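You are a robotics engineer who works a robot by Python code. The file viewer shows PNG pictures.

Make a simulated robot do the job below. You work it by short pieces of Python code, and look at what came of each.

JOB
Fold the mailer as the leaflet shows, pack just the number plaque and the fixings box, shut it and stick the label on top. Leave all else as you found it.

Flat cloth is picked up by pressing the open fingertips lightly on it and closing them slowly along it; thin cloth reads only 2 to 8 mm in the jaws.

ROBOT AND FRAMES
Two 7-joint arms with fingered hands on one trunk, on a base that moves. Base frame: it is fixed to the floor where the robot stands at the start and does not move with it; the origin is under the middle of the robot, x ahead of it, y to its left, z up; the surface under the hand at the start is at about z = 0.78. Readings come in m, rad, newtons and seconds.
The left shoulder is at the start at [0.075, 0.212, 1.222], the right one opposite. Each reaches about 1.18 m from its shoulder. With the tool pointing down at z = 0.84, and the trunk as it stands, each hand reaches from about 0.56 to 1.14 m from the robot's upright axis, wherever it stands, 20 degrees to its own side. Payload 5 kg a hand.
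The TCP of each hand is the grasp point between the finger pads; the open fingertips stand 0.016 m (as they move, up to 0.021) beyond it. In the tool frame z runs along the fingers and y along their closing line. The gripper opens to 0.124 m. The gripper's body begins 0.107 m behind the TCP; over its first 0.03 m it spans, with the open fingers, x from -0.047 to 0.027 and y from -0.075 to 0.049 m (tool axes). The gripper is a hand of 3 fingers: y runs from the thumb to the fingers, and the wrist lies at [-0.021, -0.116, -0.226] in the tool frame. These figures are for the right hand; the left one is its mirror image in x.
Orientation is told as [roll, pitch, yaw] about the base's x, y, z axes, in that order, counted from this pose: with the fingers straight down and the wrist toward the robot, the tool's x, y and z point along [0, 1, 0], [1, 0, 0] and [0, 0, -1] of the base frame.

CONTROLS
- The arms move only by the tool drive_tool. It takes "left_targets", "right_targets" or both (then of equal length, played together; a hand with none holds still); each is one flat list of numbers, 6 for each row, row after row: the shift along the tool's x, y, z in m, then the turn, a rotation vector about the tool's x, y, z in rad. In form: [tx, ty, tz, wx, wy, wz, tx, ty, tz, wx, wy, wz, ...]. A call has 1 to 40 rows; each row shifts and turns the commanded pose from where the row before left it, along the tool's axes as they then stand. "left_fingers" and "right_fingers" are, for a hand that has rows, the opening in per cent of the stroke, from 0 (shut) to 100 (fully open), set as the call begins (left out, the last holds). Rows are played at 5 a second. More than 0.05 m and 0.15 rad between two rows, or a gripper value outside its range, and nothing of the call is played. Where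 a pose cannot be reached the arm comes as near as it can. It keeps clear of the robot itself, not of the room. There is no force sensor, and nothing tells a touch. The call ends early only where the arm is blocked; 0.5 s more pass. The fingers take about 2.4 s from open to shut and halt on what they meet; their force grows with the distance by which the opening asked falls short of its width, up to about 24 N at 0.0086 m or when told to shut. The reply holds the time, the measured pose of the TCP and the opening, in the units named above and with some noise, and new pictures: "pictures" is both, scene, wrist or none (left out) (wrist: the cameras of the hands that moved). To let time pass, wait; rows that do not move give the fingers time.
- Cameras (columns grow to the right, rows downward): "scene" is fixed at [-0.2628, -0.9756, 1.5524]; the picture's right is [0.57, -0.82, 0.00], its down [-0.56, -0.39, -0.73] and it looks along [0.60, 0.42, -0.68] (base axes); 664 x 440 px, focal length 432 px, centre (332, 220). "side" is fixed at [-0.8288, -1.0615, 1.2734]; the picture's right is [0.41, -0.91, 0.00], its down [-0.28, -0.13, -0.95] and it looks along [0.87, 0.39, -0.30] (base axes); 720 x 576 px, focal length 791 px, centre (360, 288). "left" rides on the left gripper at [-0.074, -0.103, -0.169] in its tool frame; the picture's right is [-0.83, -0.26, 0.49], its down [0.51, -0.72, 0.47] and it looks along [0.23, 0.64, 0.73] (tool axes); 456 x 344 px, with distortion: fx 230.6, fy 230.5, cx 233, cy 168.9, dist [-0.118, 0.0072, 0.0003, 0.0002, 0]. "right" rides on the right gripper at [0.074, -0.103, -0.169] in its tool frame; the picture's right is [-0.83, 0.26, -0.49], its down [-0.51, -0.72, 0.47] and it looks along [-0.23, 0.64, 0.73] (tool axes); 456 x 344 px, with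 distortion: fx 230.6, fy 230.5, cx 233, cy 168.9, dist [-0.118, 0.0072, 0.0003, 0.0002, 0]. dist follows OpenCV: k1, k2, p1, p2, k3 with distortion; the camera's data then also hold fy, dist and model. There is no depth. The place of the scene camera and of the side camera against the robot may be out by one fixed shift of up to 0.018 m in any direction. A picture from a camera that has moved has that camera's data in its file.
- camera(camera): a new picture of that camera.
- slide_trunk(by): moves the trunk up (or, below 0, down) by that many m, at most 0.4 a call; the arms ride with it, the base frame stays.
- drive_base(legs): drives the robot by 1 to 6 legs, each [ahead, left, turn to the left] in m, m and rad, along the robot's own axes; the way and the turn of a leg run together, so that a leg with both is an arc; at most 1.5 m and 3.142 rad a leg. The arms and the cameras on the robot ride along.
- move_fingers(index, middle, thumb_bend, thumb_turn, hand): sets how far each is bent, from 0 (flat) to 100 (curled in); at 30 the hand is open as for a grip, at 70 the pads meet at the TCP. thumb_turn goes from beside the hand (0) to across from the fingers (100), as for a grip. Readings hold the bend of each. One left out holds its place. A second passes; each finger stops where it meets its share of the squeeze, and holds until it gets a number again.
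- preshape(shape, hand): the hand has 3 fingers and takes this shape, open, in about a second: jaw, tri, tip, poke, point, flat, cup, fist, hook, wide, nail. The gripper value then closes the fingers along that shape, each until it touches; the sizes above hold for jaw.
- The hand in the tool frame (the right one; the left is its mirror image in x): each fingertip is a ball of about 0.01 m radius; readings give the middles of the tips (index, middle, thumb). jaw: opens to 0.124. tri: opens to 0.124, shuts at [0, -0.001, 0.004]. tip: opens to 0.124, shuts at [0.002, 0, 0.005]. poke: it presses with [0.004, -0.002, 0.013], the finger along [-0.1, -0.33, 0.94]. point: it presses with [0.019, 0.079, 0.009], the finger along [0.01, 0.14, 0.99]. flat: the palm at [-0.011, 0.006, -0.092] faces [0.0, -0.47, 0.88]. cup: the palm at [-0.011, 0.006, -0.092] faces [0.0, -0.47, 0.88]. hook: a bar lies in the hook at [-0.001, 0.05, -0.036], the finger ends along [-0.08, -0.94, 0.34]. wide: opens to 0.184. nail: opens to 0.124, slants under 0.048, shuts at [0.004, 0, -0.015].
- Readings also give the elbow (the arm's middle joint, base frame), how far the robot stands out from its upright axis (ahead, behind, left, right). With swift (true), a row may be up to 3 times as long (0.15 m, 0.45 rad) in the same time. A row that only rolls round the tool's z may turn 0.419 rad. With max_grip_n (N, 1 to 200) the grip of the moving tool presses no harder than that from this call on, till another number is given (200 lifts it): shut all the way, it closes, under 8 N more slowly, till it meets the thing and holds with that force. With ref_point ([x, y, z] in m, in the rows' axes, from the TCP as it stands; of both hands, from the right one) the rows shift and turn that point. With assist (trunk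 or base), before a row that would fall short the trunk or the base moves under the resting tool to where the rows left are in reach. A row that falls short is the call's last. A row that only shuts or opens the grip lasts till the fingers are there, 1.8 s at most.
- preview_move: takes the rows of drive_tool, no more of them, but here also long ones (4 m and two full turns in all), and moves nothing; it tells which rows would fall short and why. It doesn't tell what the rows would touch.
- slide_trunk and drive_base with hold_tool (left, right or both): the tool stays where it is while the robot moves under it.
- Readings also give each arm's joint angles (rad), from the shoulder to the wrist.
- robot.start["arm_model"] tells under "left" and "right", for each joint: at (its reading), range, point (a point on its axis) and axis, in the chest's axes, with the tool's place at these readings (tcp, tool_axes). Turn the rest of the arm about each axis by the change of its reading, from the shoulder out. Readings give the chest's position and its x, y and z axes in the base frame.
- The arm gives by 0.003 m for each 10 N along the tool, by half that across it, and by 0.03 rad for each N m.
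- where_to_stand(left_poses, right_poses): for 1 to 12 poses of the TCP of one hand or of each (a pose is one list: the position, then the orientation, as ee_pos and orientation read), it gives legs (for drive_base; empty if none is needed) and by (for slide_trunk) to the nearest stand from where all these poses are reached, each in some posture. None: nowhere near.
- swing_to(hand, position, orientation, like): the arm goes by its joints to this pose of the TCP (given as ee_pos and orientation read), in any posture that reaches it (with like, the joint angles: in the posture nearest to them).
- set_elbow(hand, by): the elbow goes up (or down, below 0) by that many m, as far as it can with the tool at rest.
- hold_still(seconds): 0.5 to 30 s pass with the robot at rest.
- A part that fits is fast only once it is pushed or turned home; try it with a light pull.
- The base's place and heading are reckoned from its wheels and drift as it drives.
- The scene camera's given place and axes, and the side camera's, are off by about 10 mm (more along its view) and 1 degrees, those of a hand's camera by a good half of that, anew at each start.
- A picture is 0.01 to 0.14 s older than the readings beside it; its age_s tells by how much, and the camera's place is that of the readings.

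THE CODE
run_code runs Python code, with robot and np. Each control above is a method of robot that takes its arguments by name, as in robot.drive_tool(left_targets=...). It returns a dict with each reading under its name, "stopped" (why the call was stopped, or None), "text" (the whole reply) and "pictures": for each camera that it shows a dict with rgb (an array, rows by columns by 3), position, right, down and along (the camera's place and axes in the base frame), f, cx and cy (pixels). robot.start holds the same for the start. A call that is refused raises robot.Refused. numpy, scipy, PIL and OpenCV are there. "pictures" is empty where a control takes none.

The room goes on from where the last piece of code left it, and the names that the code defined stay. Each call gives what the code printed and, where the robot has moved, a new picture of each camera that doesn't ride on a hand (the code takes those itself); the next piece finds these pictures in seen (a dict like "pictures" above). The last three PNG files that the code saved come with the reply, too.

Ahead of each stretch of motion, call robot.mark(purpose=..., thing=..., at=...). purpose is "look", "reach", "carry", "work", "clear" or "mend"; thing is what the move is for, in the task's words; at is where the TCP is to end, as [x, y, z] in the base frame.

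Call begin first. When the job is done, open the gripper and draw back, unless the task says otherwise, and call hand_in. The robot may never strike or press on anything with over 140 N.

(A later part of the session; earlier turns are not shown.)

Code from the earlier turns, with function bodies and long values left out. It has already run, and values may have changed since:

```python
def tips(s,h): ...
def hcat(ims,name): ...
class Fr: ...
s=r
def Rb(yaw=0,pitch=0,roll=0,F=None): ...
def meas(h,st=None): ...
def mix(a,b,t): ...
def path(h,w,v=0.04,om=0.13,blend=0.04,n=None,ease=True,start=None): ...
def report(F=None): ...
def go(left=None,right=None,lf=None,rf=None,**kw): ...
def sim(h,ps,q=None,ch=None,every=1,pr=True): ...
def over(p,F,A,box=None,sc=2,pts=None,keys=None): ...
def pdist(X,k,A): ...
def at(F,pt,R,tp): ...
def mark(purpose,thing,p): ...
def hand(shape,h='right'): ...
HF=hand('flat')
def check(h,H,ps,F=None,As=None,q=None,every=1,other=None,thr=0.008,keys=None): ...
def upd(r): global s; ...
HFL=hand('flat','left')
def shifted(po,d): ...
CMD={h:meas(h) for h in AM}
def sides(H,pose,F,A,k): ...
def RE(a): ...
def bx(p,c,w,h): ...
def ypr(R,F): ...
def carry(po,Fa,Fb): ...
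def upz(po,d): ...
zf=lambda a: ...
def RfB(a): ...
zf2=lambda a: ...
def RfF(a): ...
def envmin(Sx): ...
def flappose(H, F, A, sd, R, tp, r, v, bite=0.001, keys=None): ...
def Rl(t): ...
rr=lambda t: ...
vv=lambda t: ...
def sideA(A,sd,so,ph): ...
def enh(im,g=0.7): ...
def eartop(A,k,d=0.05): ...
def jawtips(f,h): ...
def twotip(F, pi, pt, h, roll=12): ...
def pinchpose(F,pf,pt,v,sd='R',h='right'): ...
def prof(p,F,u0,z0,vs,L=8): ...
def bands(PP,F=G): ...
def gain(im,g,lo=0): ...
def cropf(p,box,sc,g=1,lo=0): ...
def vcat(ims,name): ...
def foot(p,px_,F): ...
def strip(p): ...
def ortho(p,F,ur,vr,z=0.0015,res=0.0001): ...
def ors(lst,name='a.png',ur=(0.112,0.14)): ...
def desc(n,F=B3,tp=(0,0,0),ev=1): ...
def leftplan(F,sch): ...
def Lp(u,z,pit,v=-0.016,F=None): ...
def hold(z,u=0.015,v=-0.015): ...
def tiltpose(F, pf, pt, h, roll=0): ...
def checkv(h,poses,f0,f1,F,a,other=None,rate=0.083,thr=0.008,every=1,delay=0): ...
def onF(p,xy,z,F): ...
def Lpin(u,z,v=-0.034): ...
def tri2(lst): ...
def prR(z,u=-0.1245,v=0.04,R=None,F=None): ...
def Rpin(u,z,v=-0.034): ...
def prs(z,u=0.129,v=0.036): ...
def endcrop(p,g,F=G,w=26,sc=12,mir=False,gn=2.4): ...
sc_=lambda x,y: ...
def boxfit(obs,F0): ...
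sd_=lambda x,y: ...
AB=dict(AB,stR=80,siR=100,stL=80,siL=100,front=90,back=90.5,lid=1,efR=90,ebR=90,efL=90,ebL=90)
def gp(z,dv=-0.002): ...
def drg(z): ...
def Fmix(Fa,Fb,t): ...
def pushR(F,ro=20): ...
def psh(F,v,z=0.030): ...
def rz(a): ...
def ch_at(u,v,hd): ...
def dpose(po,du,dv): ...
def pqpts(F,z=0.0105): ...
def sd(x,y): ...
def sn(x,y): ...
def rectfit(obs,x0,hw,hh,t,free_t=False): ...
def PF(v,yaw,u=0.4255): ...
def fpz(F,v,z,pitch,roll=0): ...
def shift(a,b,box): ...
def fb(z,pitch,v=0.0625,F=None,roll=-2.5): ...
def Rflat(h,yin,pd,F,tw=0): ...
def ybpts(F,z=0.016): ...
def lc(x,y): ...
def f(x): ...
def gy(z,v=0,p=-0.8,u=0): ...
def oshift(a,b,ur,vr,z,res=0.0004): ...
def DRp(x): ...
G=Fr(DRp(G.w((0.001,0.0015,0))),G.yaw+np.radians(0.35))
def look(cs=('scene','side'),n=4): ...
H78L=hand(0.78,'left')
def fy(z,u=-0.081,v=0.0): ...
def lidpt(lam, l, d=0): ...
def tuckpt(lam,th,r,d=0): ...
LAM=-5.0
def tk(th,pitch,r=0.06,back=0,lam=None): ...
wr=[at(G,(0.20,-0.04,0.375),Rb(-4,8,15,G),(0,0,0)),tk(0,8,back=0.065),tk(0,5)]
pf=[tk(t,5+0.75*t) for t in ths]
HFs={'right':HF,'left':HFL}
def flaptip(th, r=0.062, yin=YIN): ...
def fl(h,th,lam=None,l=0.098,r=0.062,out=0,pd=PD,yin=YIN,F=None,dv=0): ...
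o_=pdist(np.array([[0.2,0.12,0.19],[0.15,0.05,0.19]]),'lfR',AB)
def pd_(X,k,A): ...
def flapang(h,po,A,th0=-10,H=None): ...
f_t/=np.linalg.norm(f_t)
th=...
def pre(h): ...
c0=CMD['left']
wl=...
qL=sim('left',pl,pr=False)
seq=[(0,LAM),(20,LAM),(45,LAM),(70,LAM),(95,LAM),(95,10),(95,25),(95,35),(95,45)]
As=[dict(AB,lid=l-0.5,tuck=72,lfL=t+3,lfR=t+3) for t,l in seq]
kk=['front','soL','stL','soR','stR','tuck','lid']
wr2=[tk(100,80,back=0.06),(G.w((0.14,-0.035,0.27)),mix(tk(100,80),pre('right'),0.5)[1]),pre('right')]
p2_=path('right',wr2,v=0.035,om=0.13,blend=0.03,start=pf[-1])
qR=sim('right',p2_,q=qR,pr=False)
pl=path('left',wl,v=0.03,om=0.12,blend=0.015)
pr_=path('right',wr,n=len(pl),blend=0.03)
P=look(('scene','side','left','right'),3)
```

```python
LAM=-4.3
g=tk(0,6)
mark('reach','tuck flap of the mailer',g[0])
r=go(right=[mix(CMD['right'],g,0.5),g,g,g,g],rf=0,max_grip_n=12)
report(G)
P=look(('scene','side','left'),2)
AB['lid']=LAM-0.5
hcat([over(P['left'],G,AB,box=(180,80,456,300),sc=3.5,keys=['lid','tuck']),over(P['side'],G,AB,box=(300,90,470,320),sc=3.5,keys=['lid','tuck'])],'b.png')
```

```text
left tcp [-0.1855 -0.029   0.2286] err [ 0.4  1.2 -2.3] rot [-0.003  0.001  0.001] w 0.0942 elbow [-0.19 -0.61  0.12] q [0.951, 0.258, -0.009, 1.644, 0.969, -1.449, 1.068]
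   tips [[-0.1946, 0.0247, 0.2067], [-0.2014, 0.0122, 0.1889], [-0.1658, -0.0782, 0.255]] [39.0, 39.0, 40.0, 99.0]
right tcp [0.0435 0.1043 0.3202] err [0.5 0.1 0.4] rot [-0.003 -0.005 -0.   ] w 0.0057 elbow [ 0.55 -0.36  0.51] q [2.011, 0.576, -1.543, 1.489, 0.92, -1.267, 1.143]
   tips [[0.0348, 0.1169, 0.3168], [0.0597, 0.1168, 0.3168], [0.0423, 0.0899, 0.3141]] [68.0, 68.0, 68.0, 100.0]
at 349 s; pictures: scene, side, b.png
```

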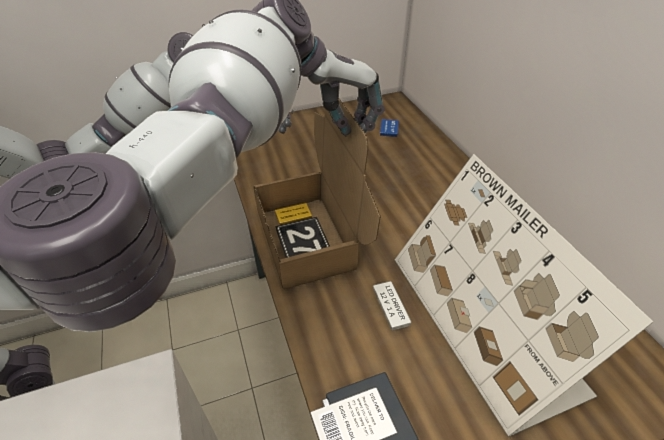

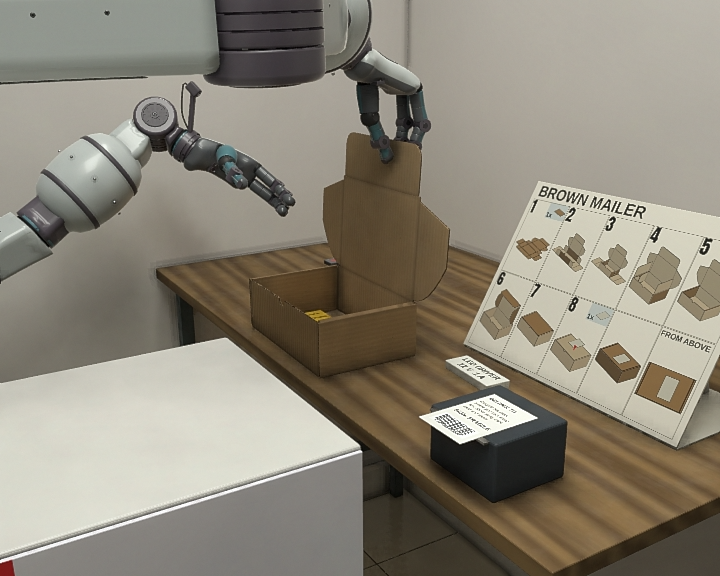

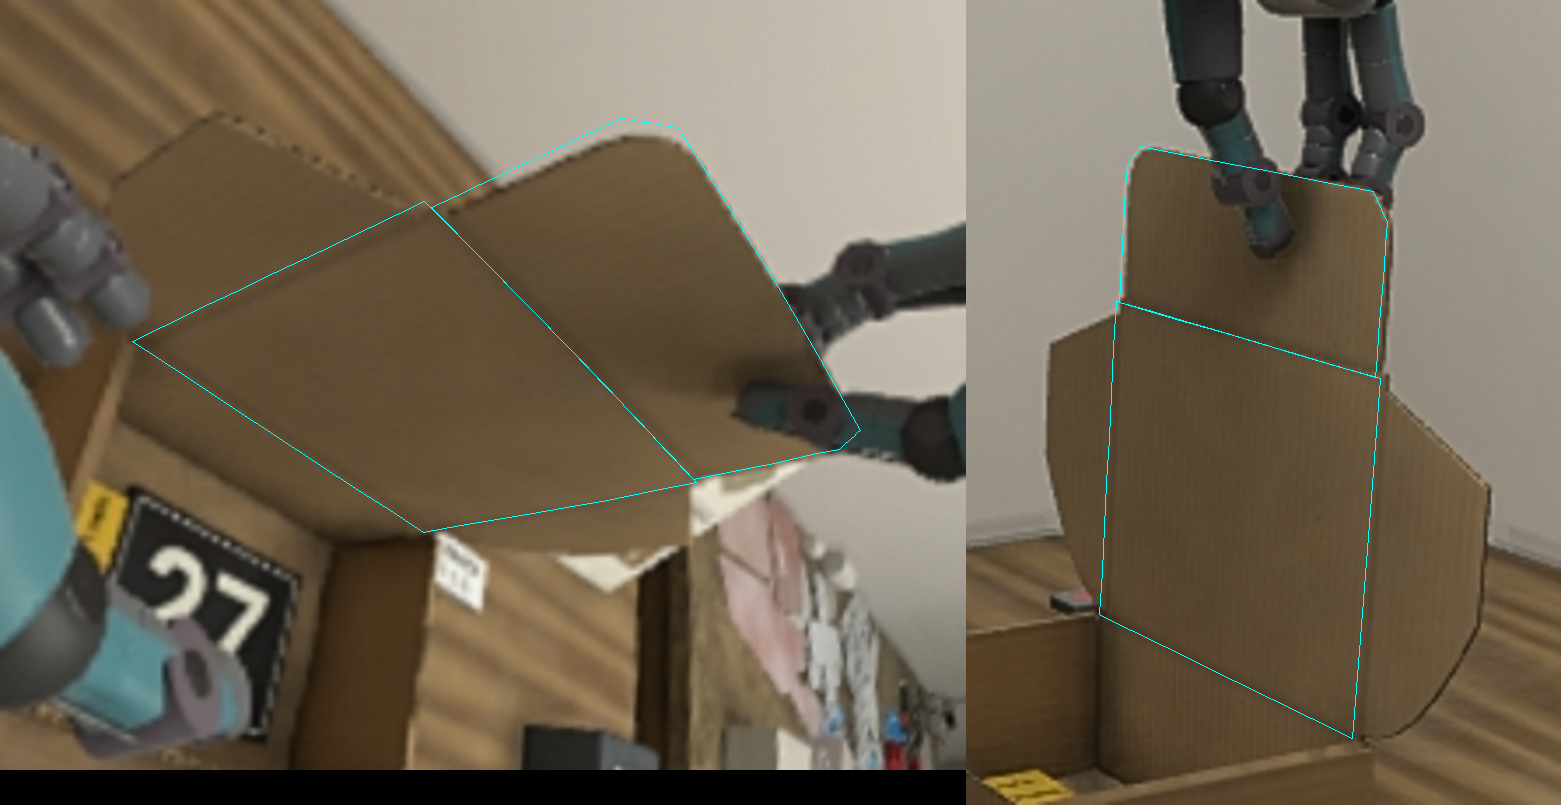

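```python
def tkk(t): return tk(t,6+0.78*t+6*np.sin(np.pi*min(t,100)/100))
mark('work','tuck flap of the mailer',tkk(100)[0])
r=go(right=[tkk(t) for t in (2,7,14,22,31,40,48)])
report(G)
P=look(('scene','side','left'),2)
A_=dict(AB,tuck=48)
hcat([over(P['left'],G,A_,box=(180,80,456,300),sc=3.5,keys=['lid','tuck']),over(P['side'],G,A_,box=(240,90,470,390),sc=3,keys=['lid','tuck','soR','soL'])],'b.png')
```

```text
left tcp [-0.186  -0.0306  0.2303] err [-0.1 -0.4 -0.6] rot [-0.001  0.003 -0.001] w 0.0942 elbow [-0.19 -0.61  0.12] q [0.946, 0.257, -0.009, 1.642, 0.969, -1.445, 1.066]
   tips [[-0.195, 0.0232, 0.2086], [-0.2019, 0.0108, 0.1907], [-0.1664, -0.0799, 0.2565]] [39.0, 39.0, 40.0, 99.0]
right tcp [0.0439 0.0553 0.3068] err [ 0.9 -0.3  4.8] rot [ 0.002  0.001 -0.   ] w 0.0001 elbow [ 0.61 -0.39  0.44] q [1.841, 0.698, -1.691, 1.909, -0.141, -1.365, 1.723]
   tips [[0.035, 0.0653, 0.3104], [0.0597, 0.0658, 0.3112], [0.0444, 0.0522, 0.2981]] [69.0, 69.0, 71.0, 100.0]
at 351 s; pictures: scene, side, b.png
```

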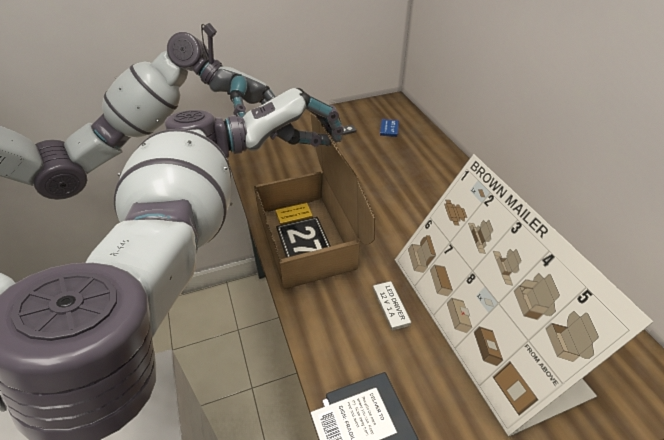

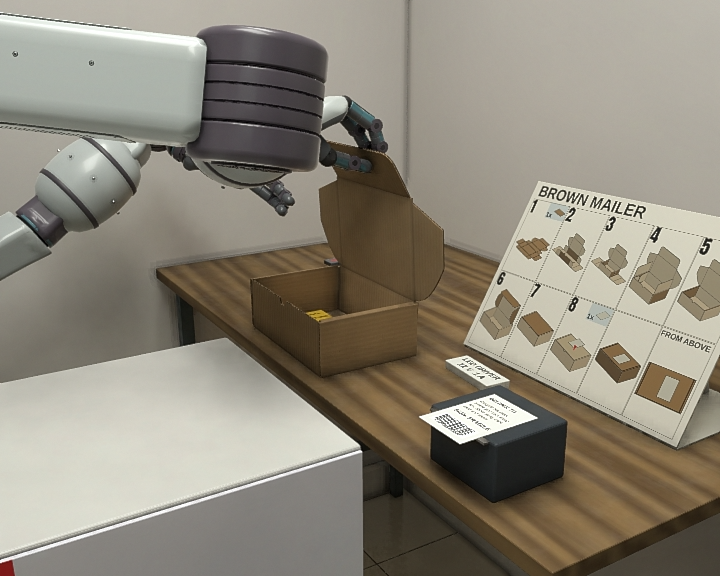

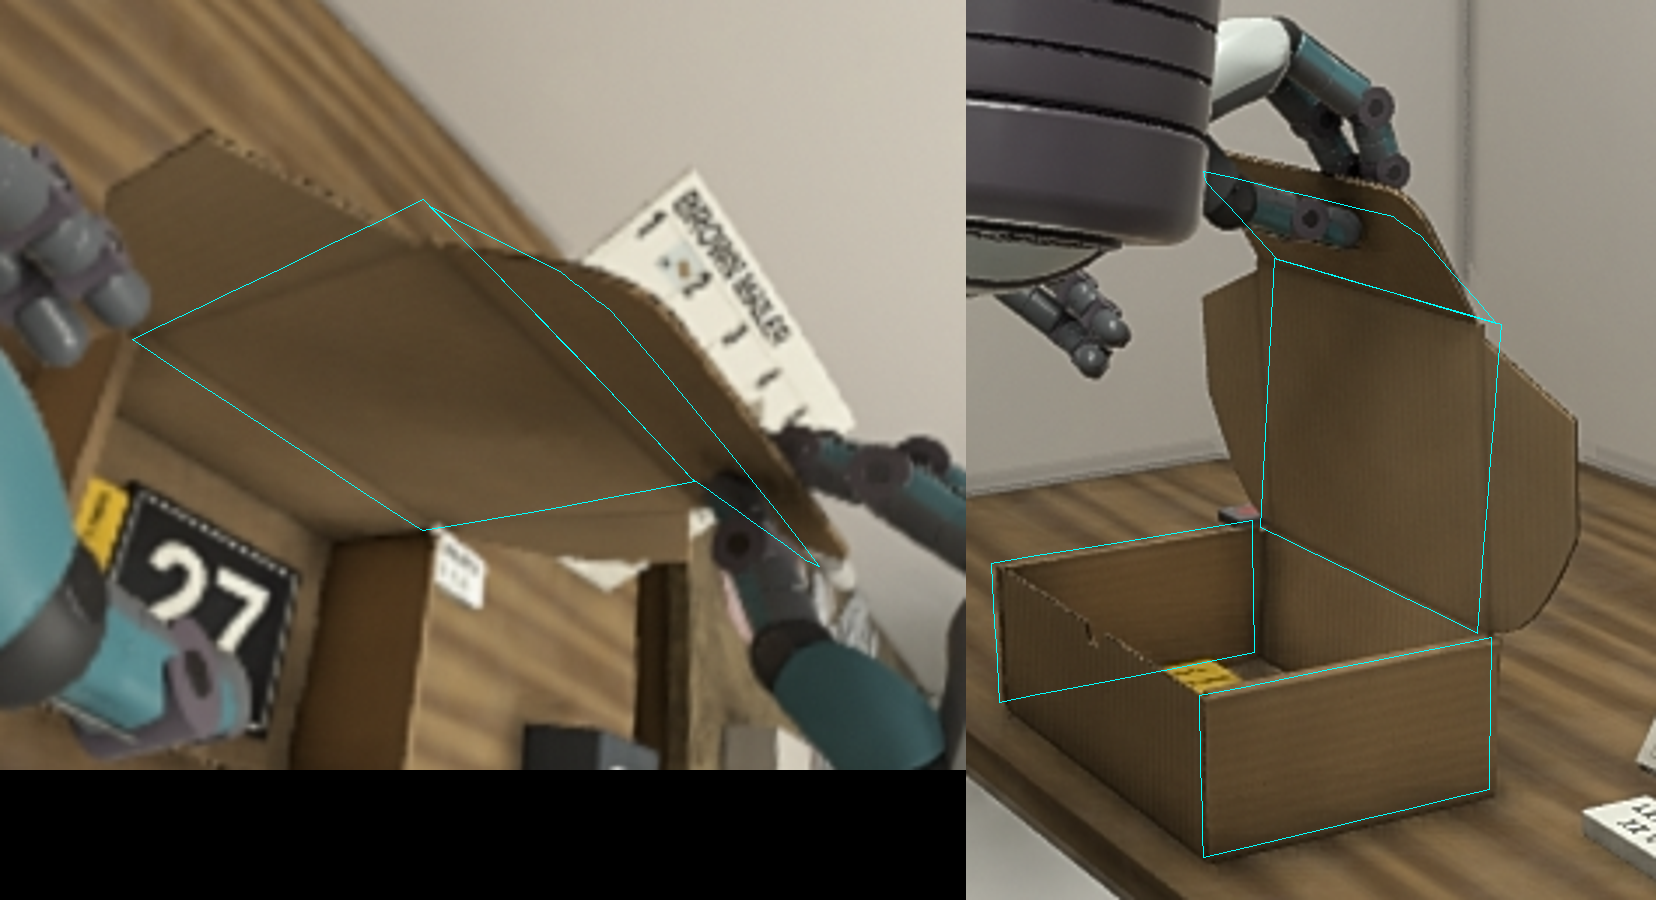

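```python
G=Fr(G.w((0,0.003,0)),G.yaw); LAM=-1.5
def tk2(t): return tk(t,50+(t-38)*0.56,r=0.0565)
print(G.l(tk2(38)[0]),G.l(CMD['right'][0]))
r=go(right=[tk2(t) for t in (44,53,63,73,83,92,99,103)])
report(G)
P=look(('scene','side','left'),2)
AB['lid']=LAM-0.5; A_=dict(AB,tuck=103)
hcat([over(P['left'],G,A_,box=(180,80,456,300),sc=3.5,keys=['lid','tuck']),over(P['scene'],G,A_,box=(220,60,420,300),sc=3.5,keys=['lid','tuck','soR','soL'])],'b.png')
```

```text
[0.043      0.05522606 0.30443149] [0.043      0.05260512 0.30200674]
left tcp [-0.1858 -0.0326  0.2293] err [ 0.   0.6 -1.6] rot [-0.001  0.003 -0.001] w 0.0942 elbow [-0.2  -0.61  0.12] q [0.946, 0.257, -0.009, 1.642, 0.969, -1.445, 1.066]
   tips [[-0.1949, 0.0212, 0.2076], [-0.2017, 0.0087, 0.1897], [-0.1662, -0.0819, 0.2555]] [39.0, 39.0, 40.0, 99.0]
right tcp [0.0442 0.0315 0.2474] err [ 1.2 -1.   2. ] rot [0.008 0.    0.003] w 0.0001 elbow [ 0.56 -0.39  0.35] q [1.632, 0.59, -1.878, 1.669, -0.995, -1.648, 2.065]
   tips [[0.0351, 0.0366, 0.255], [0.0595, 0.0369, 0.2563], [0.043, 0.034, 0.2359]] [70.0, 70.0, 70.0, 100.0]
at 353 s; pictures: scene, side, b.png
```

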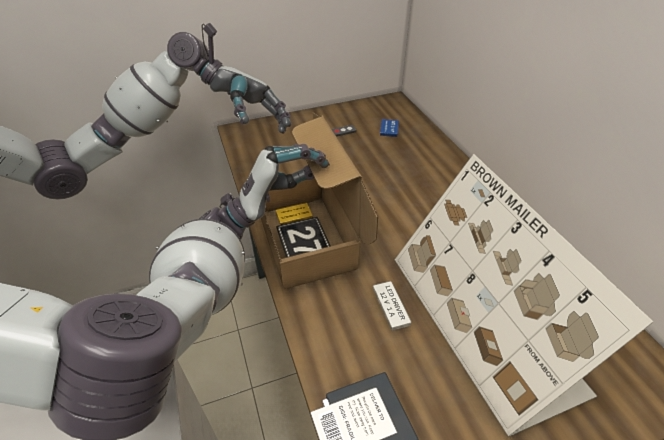

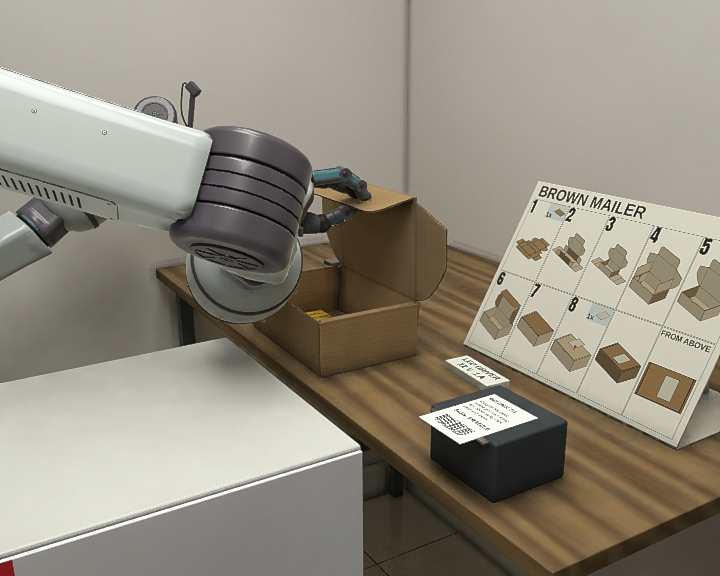

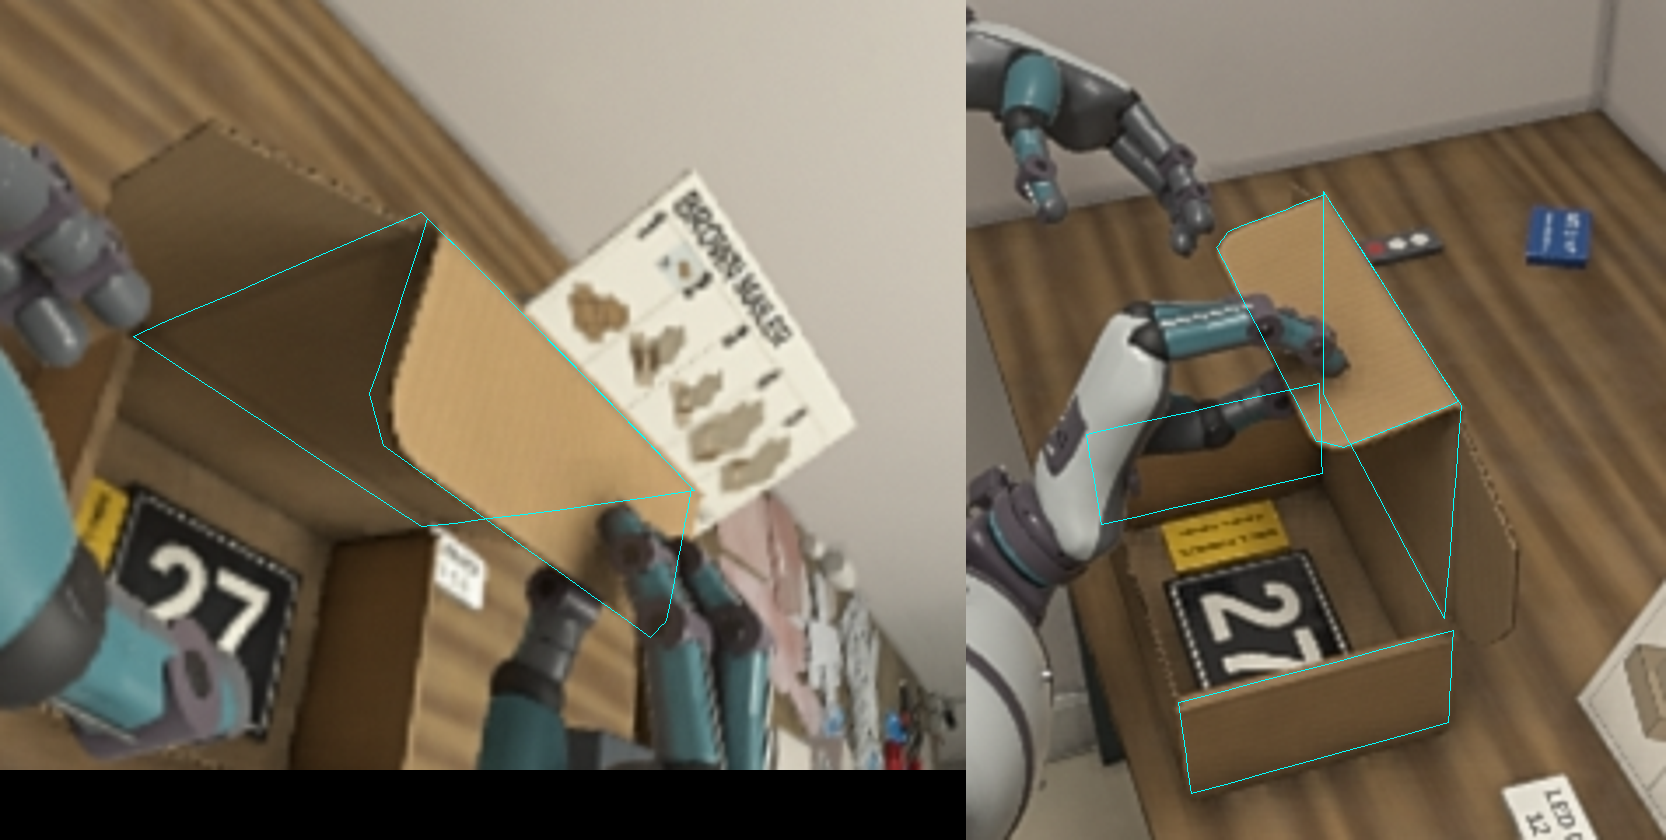

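```python
c0=CMD['right']; LAM=-1.0
wr2=[shifted(c0,np.array([0,0,0.012])-G.v*0.004),shifted(c0,np.array([0,0,0.028])-G.v*0.055+G.u*0.015),(G.w((0.14,-0.045,0.265)),mix(c0,pre('right'),0.5)[1]),pre('right')]
p2_=[mix(c0,wr2[0],0.3),wr2[0]]+path('right',wr2[1:],v=0.035,om=0.135,blend=0.03,start=wr2[0],ease=False)
print(len(p2_))
check('right',hand(0.6,'right'),p2_[2:],G,dict(AB,tuck=70),thr=0.012,every=2)
mark('reach','right side flap of the lid',pre('right')[0])
r=go(right=p2_,rf=75,max_grip_n=200)
report(G)
P=look(('scene','side','left','right'),3)
A_=dict(AB,tuck=70)
hcat([over(P['left'],G,A_,sc=2,keys=['lid','tuck','lfL','lfR']),over(P['right'],G,A_,sc=2,keys=['lid','tuck','lfL','lfR'])],'c.png')
hcat([over(P['scene'],G,A_,box=(220,60,420,300),sc=3.5,keys=['lid','tuck','soR','soL']),over(P['side'],G,A_,box=(240,120,470,390),sc=3,keys=['lid','tuck','soR','soL'])],'b.png')
```

```text
19
0  m0.32 q [ 1.6  0.6 -1.9  1.8 -1.  -1.7  2. ] el [ 0.59 -0.4   0.36] {}
2  m0.37 q [ 1.6  0.7 -1.8  2.  -0.8 -1.6  2.1] el [ 0.63 -0.42  0.37] {}
4  m0.44 q [ 1.6  0.8 -1.7  2.1 -0.6 -1.5  2.2] el [ 0.67 -0.44  0.38] {}
6  m0.37 q [ 1.6  0.9 -1.7  2.1 -0.4 -1.4  2.3] el [ 0.7  -0.47  0.39] {}
8  m0.34 q [ 1.7  1.  -1.6  2.2 -0.2 -1.2  2.4] el [ 0.74 -0.5   0.41] {}
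10  m0.35 q [ 1.7  1.1 -1.6  2.2 -0.  -1.   2.5] el [ 0.76 -0.53  0.43] {}
12  m0.41 q [ 1.7  1.2 -1.6  2.1  0.2 -0.8  2.5] el [ 0.78 -0.55  0.44] {}
14  m0.50 q [ 1.8  1.2 -1.6  2.   0.6 -0.5  2.4] el [ 0.79 -0.56  0.45] {}
16  m0.61 q [ 1.9  1.2 -1.8  1.9  1.2 -0.3  2.1] el [ 0.79 -0.55  0.48] {}
left tcp [-0.1858 -0.0318  0.2276] err [-0.   1.4 -3.3] rot [-0.004  0.002  0.   ] w 0.0942 elbow [-0.19 -0.61  0.12] q [0.944, 0.257, -0.009, 1.641, 0.969, -1.445, 1.065]
   tips [[-0.195, 0.0219, 0.2057], [-0.2018, 0.0094, 0.1879], [-0.1662, -0.081, 0.254]] [39.0, 39.0, 40.0, 99.0]
right tcp [ 0.1857 -0.0352  0.2318] err [-0.1  1.7 -1. ] rot [0.001 0.006 0.002] w 0.0937 elbow [ 0.78 -0.55  0.48] q [1.941, 1.206, -1.866, 1.897, 1.175, -0.286, 2.07]
   tips [[0.1948, 0.0176, 0.2119], [0.2005, 0.0043, 0.1906], [0.1666, -0.0835, 0.2571]] [40.0, 40.0, 39.0, 99.0]
at 358 s; pictures: scene, side, c.png, b.png
```

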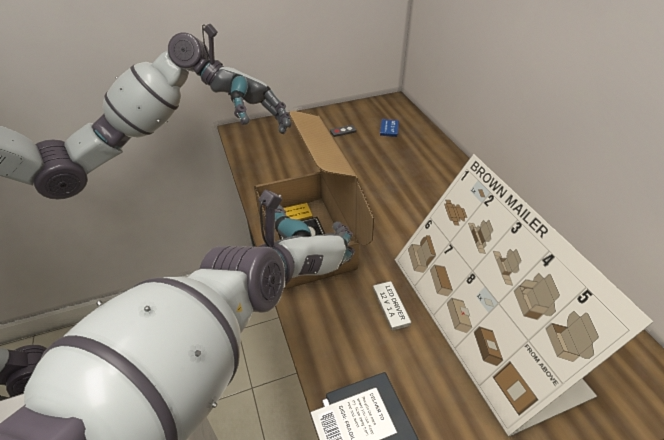

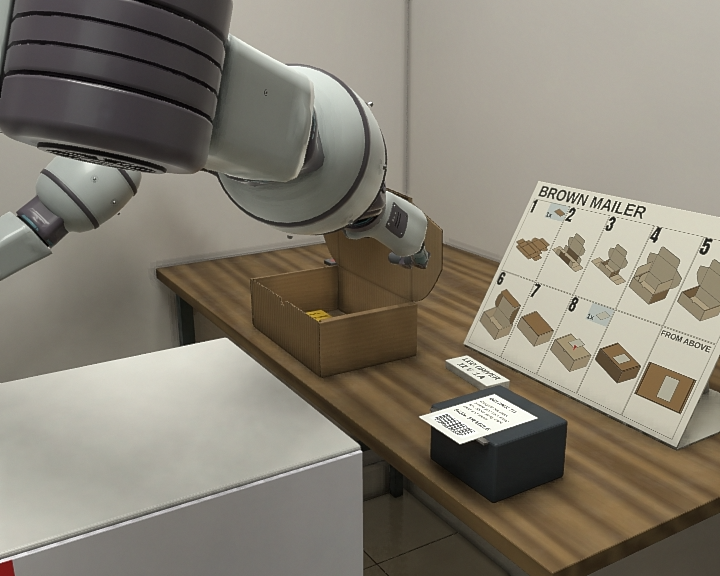

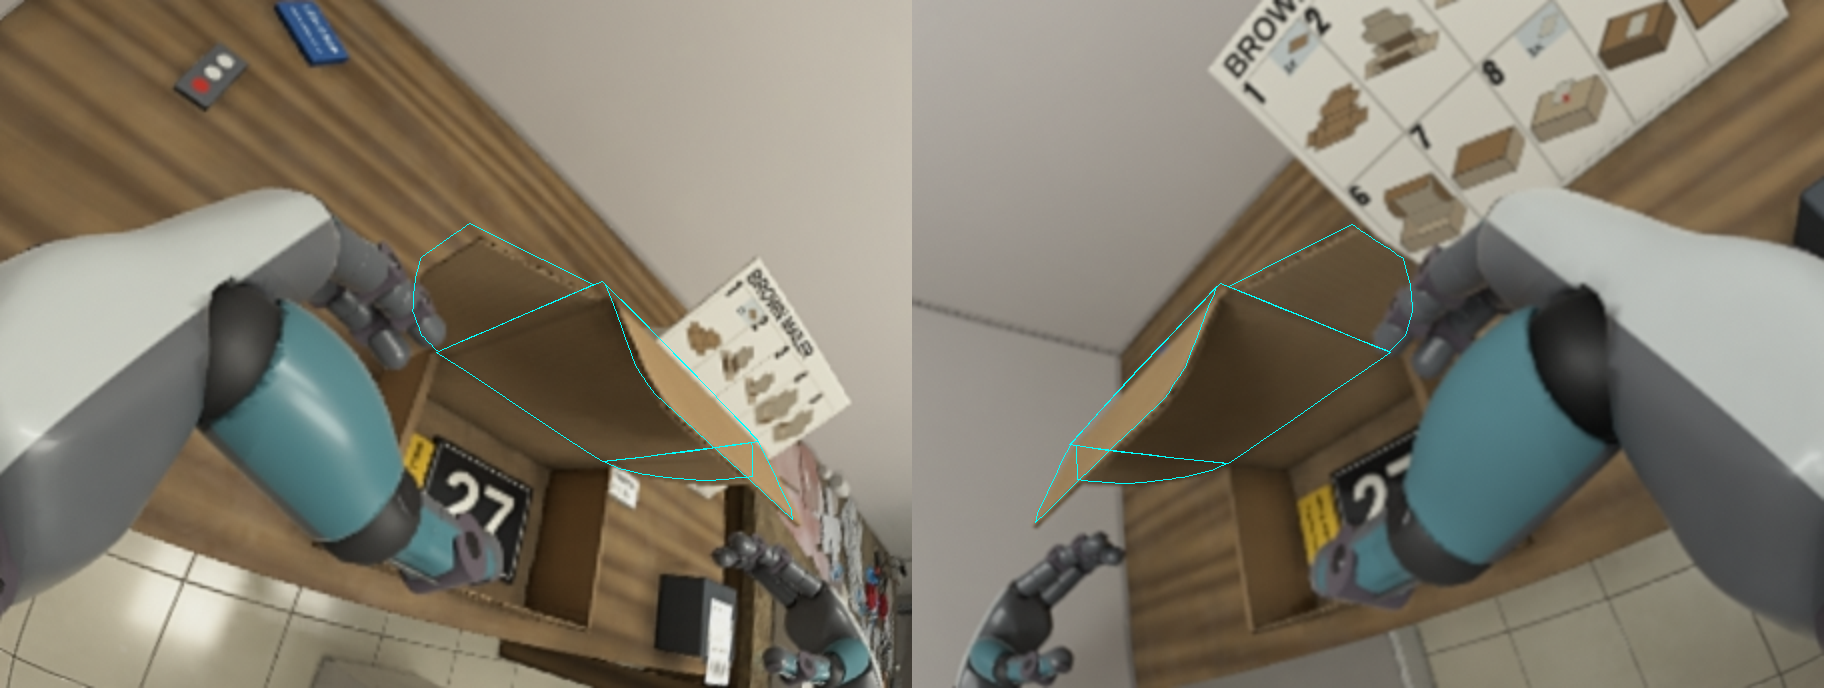

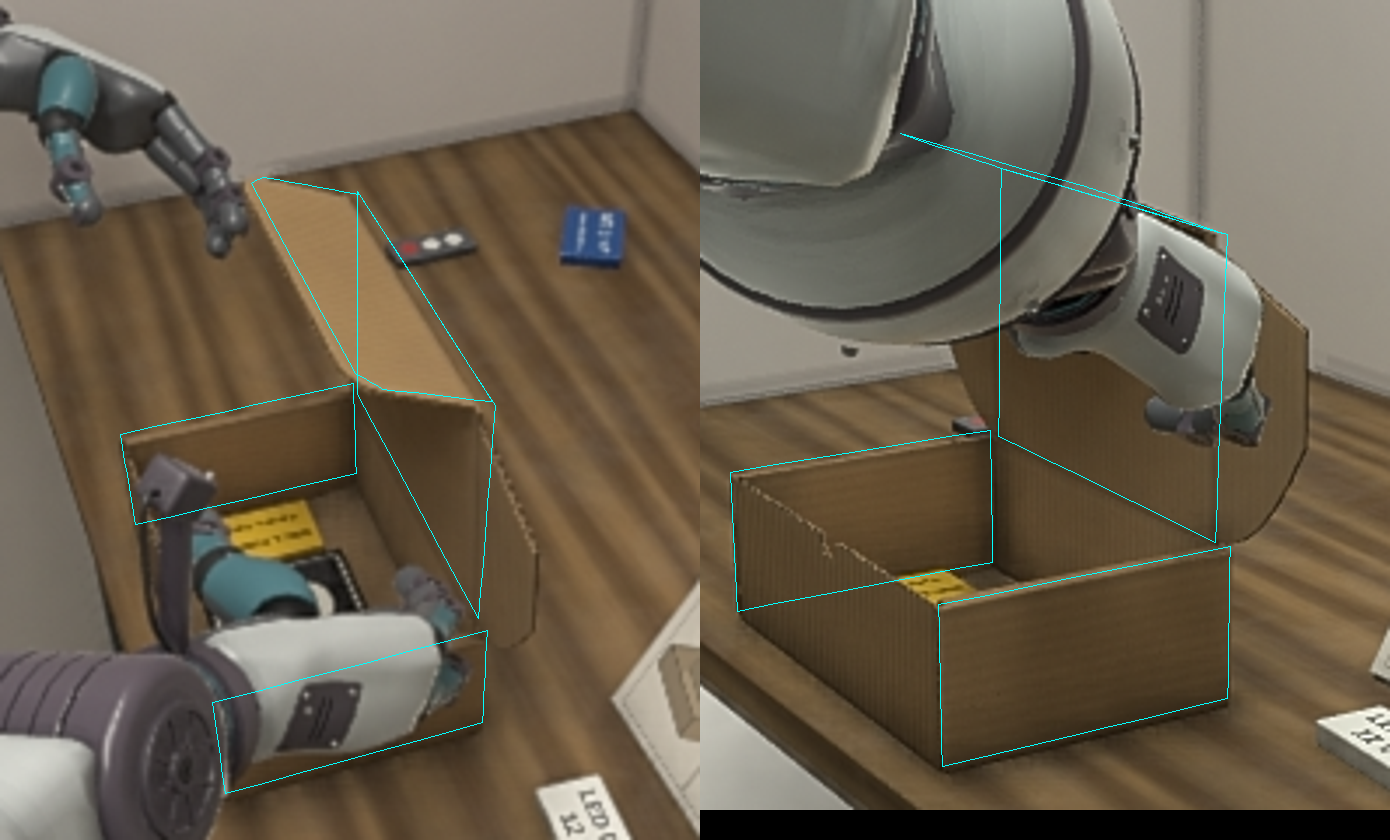

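```python
mark('reach','side flaps of the lid',pre('right')[0])
r=robot.preshape(shape='flat',hand='right'); upd(r)
r=robot.preshape(shape='flat',hand='left'); upd(r)
report(G)
for h in ('left','right'):
    m=meas(h); print(h,[(m[1].T@(t-m[0])).round(4) for t in tips(s,h)])
P=look(('scene','side','left','right'),4)
AB['lid']=0.7; AB['tuck']=67
def sph(h): m=meas(h); return [m[0]+m[1]@x[:3] for x in HFs[h][:30]]
hcat([over(P['left'],G,AB,sc=2,keys=['lid','tuck','lfL','lfR'],pts=sph('left')+sph('right')),over(P['right'],G,AB,sc=2,keys=['lid','tuck','lfL','lfR'],pts=sph('right')+sph('left'))],'c.png')
hcat([over(P['scene'],G,AB,box=(220,60,420,300),sc=3.5,keys=['lid','tuck','lfR','lfL'],pts=sph('left')+sph('right')),over(P['side'],G,AB,box=(260,150,490,390),sc=3.5,keys=['lid','tuck','lfR','lfL'],pts=sph('right'))],'b.png')
```

```text
left tcp [-0.1862 -0.0312  0.2274] err [-0.4  1.9 -3.5] rot [-0.004  0.002  0.   ] w 0.1189 elbow [-0.19 -0.61  0.12] q [0.944, 0.257, -0.009, 1.641, 0.969, -1.445, 1.065]
   tips [[-0.2426, 0.0729, 0.1972], [-0.2455, 0.0669, 0.1634], [-0.2444, 0.0488, 0.2647]] [2.0, 2.0, 33.0, 13.0]
right tcp [ 0.1856 -0.0353  0.2322] err [-0.2  1.6 -0.6] rot [0.001 0.001 0.004] w 0.0 elbow [ 0.78 -0.55  0.48] q [1.941, 1.206, -1.864, 1.899, 1.171, -0.291, 2.072]
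   tips [[0.2399, 0.0687, 0.2015], [0.248, 0.0646, 0.1687], [0.2463, 0.0432, 0.2622]] [0.0, 0.0, 32.0, 0.0]
left [array([-0.016 ,  0.1175, -0.0294]), array([ 0.0154,  0.1287, -0.0208]), array([-0.0581,  0.0669, -0.0577])]
right [array([ 0.0155,  0.117 , -0.0277]), array([-0.0155,  0.1307, -0.0243]), array([ 0.0505,  0.0696, -0.0578])]
at 359 s; pictures: scene, side, c.png, b.png
```

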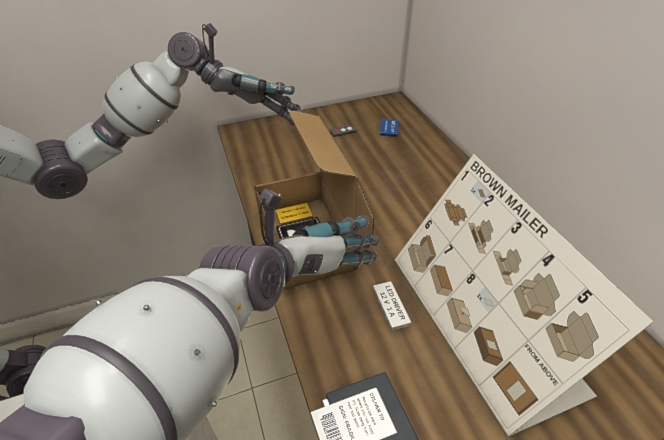

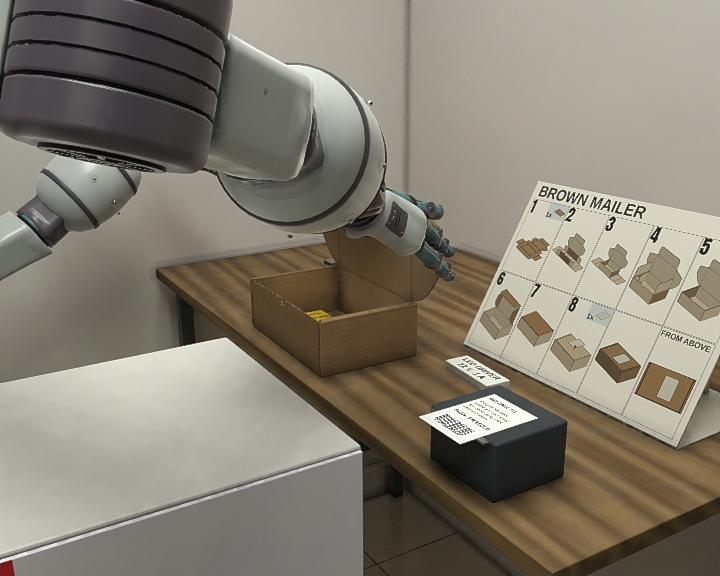

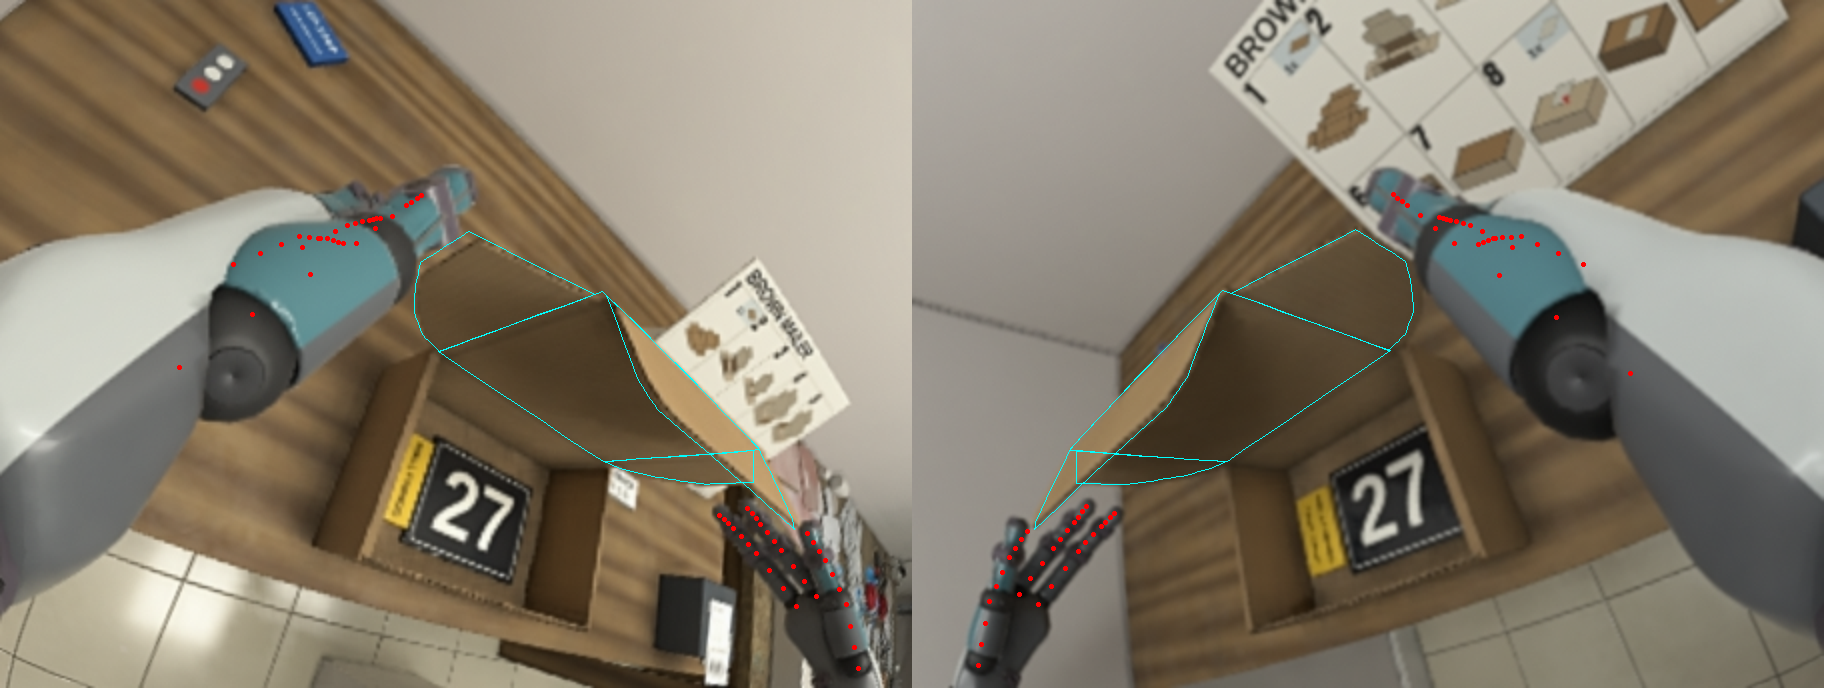

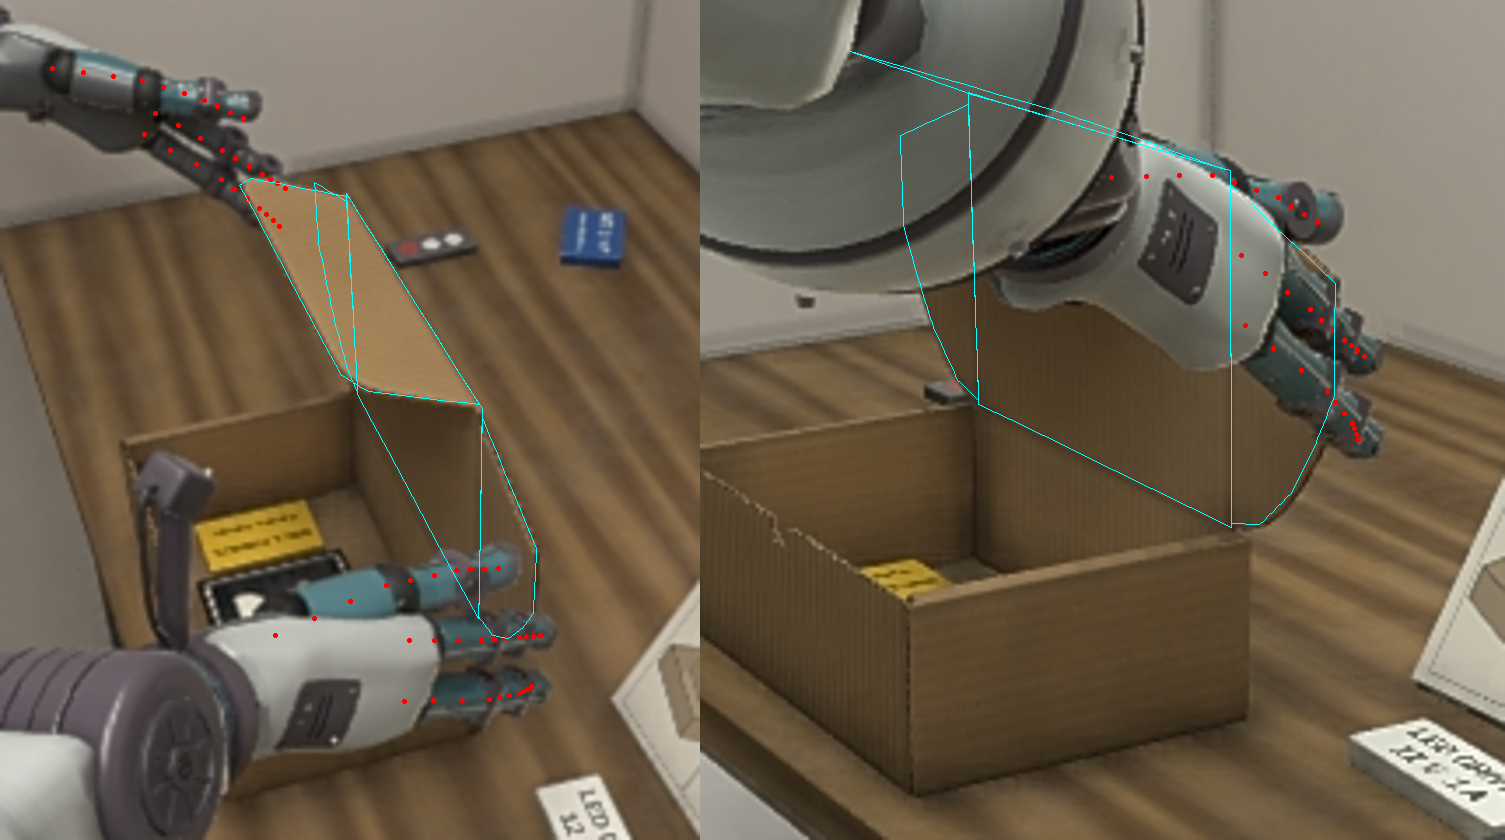

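```python
LAM=1.0; LL=0.097
def fpath(h,ths,**k): return [fl(h,t,l=LL,**k) for t in ths]
ps={}
for h in ('left','right'):
    a=path(h,[fl(h,0,l=LL,out=0.018,dv=-0.004),fl(h,0,l=LL,out=0.004)],v=0.014,blend=0.01,n=5)
    ps[h]=a+fpath(h,(3,9,17,26,36,46,54))
mark('work','side flaps of the lid',fl('right',95,l=LL)[0])
r=go(left=ps['left'],right=ps['right'])
report(G)
P=look(('scene','side','left','right'),3)
A_=dict(AB,lfL=57,lfR=57)
hcat([over(P['left'],G,A_,sc=2,keys=['lid','tuck','lfL','lfR']),over(P['right'],G,A_,sc=2,keys=['lid','tuck','lfL','lfR'])],'c.png')
hcat([over(P['scene'],G,A_,box=(220,60,420,300),sc=3.5,keys=['lid','tuck','lfR','lfL','soR']),over(P['side'],G,A_,box=(240,150,470,390),sc=3.5,keys=['lid','tuck','lfR','lfL','soR'])],'b.png')
```

```text
left tcp [-0.1143 -0.0577  0.2303] err [-1.5  2.3 -1.1] rot [-0.     0.005  0.01 ] w 0.1189 elbow [-0.18 -0.63  0.1 ] q [0.888, 0.223, -0.094, 1.784, 0.894, -1.419, 1.197]
   tips [[-0.1694, 0.0454, 0.2009], [-0.177, 0.0422, 0.1672], [-0.1758, 0.0198, 0.262]] [1.0, 0.0, 70.0, 0.0]
right tcp [ 0.1155 -0.0566  0.2311] err [ 2.6  3.5 -0.3] rot [ 0.002 -0.002 -0.008] w 0.1191 elbow [ 0.76 -0.53  0.46] q [1.801, 1.134, -1.696, 1.988, 0.815, -0.435, 2.428]
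   tips [[0.1731, 0.0479, 0.2021], [0.1777, 0.0429, 0.1679], [0.1769, 0.0207, 0.2625]] [0.0, 1.0, 70.0, 0.0]
at 363 s; pictures: scene, side, c.png, b.png
```

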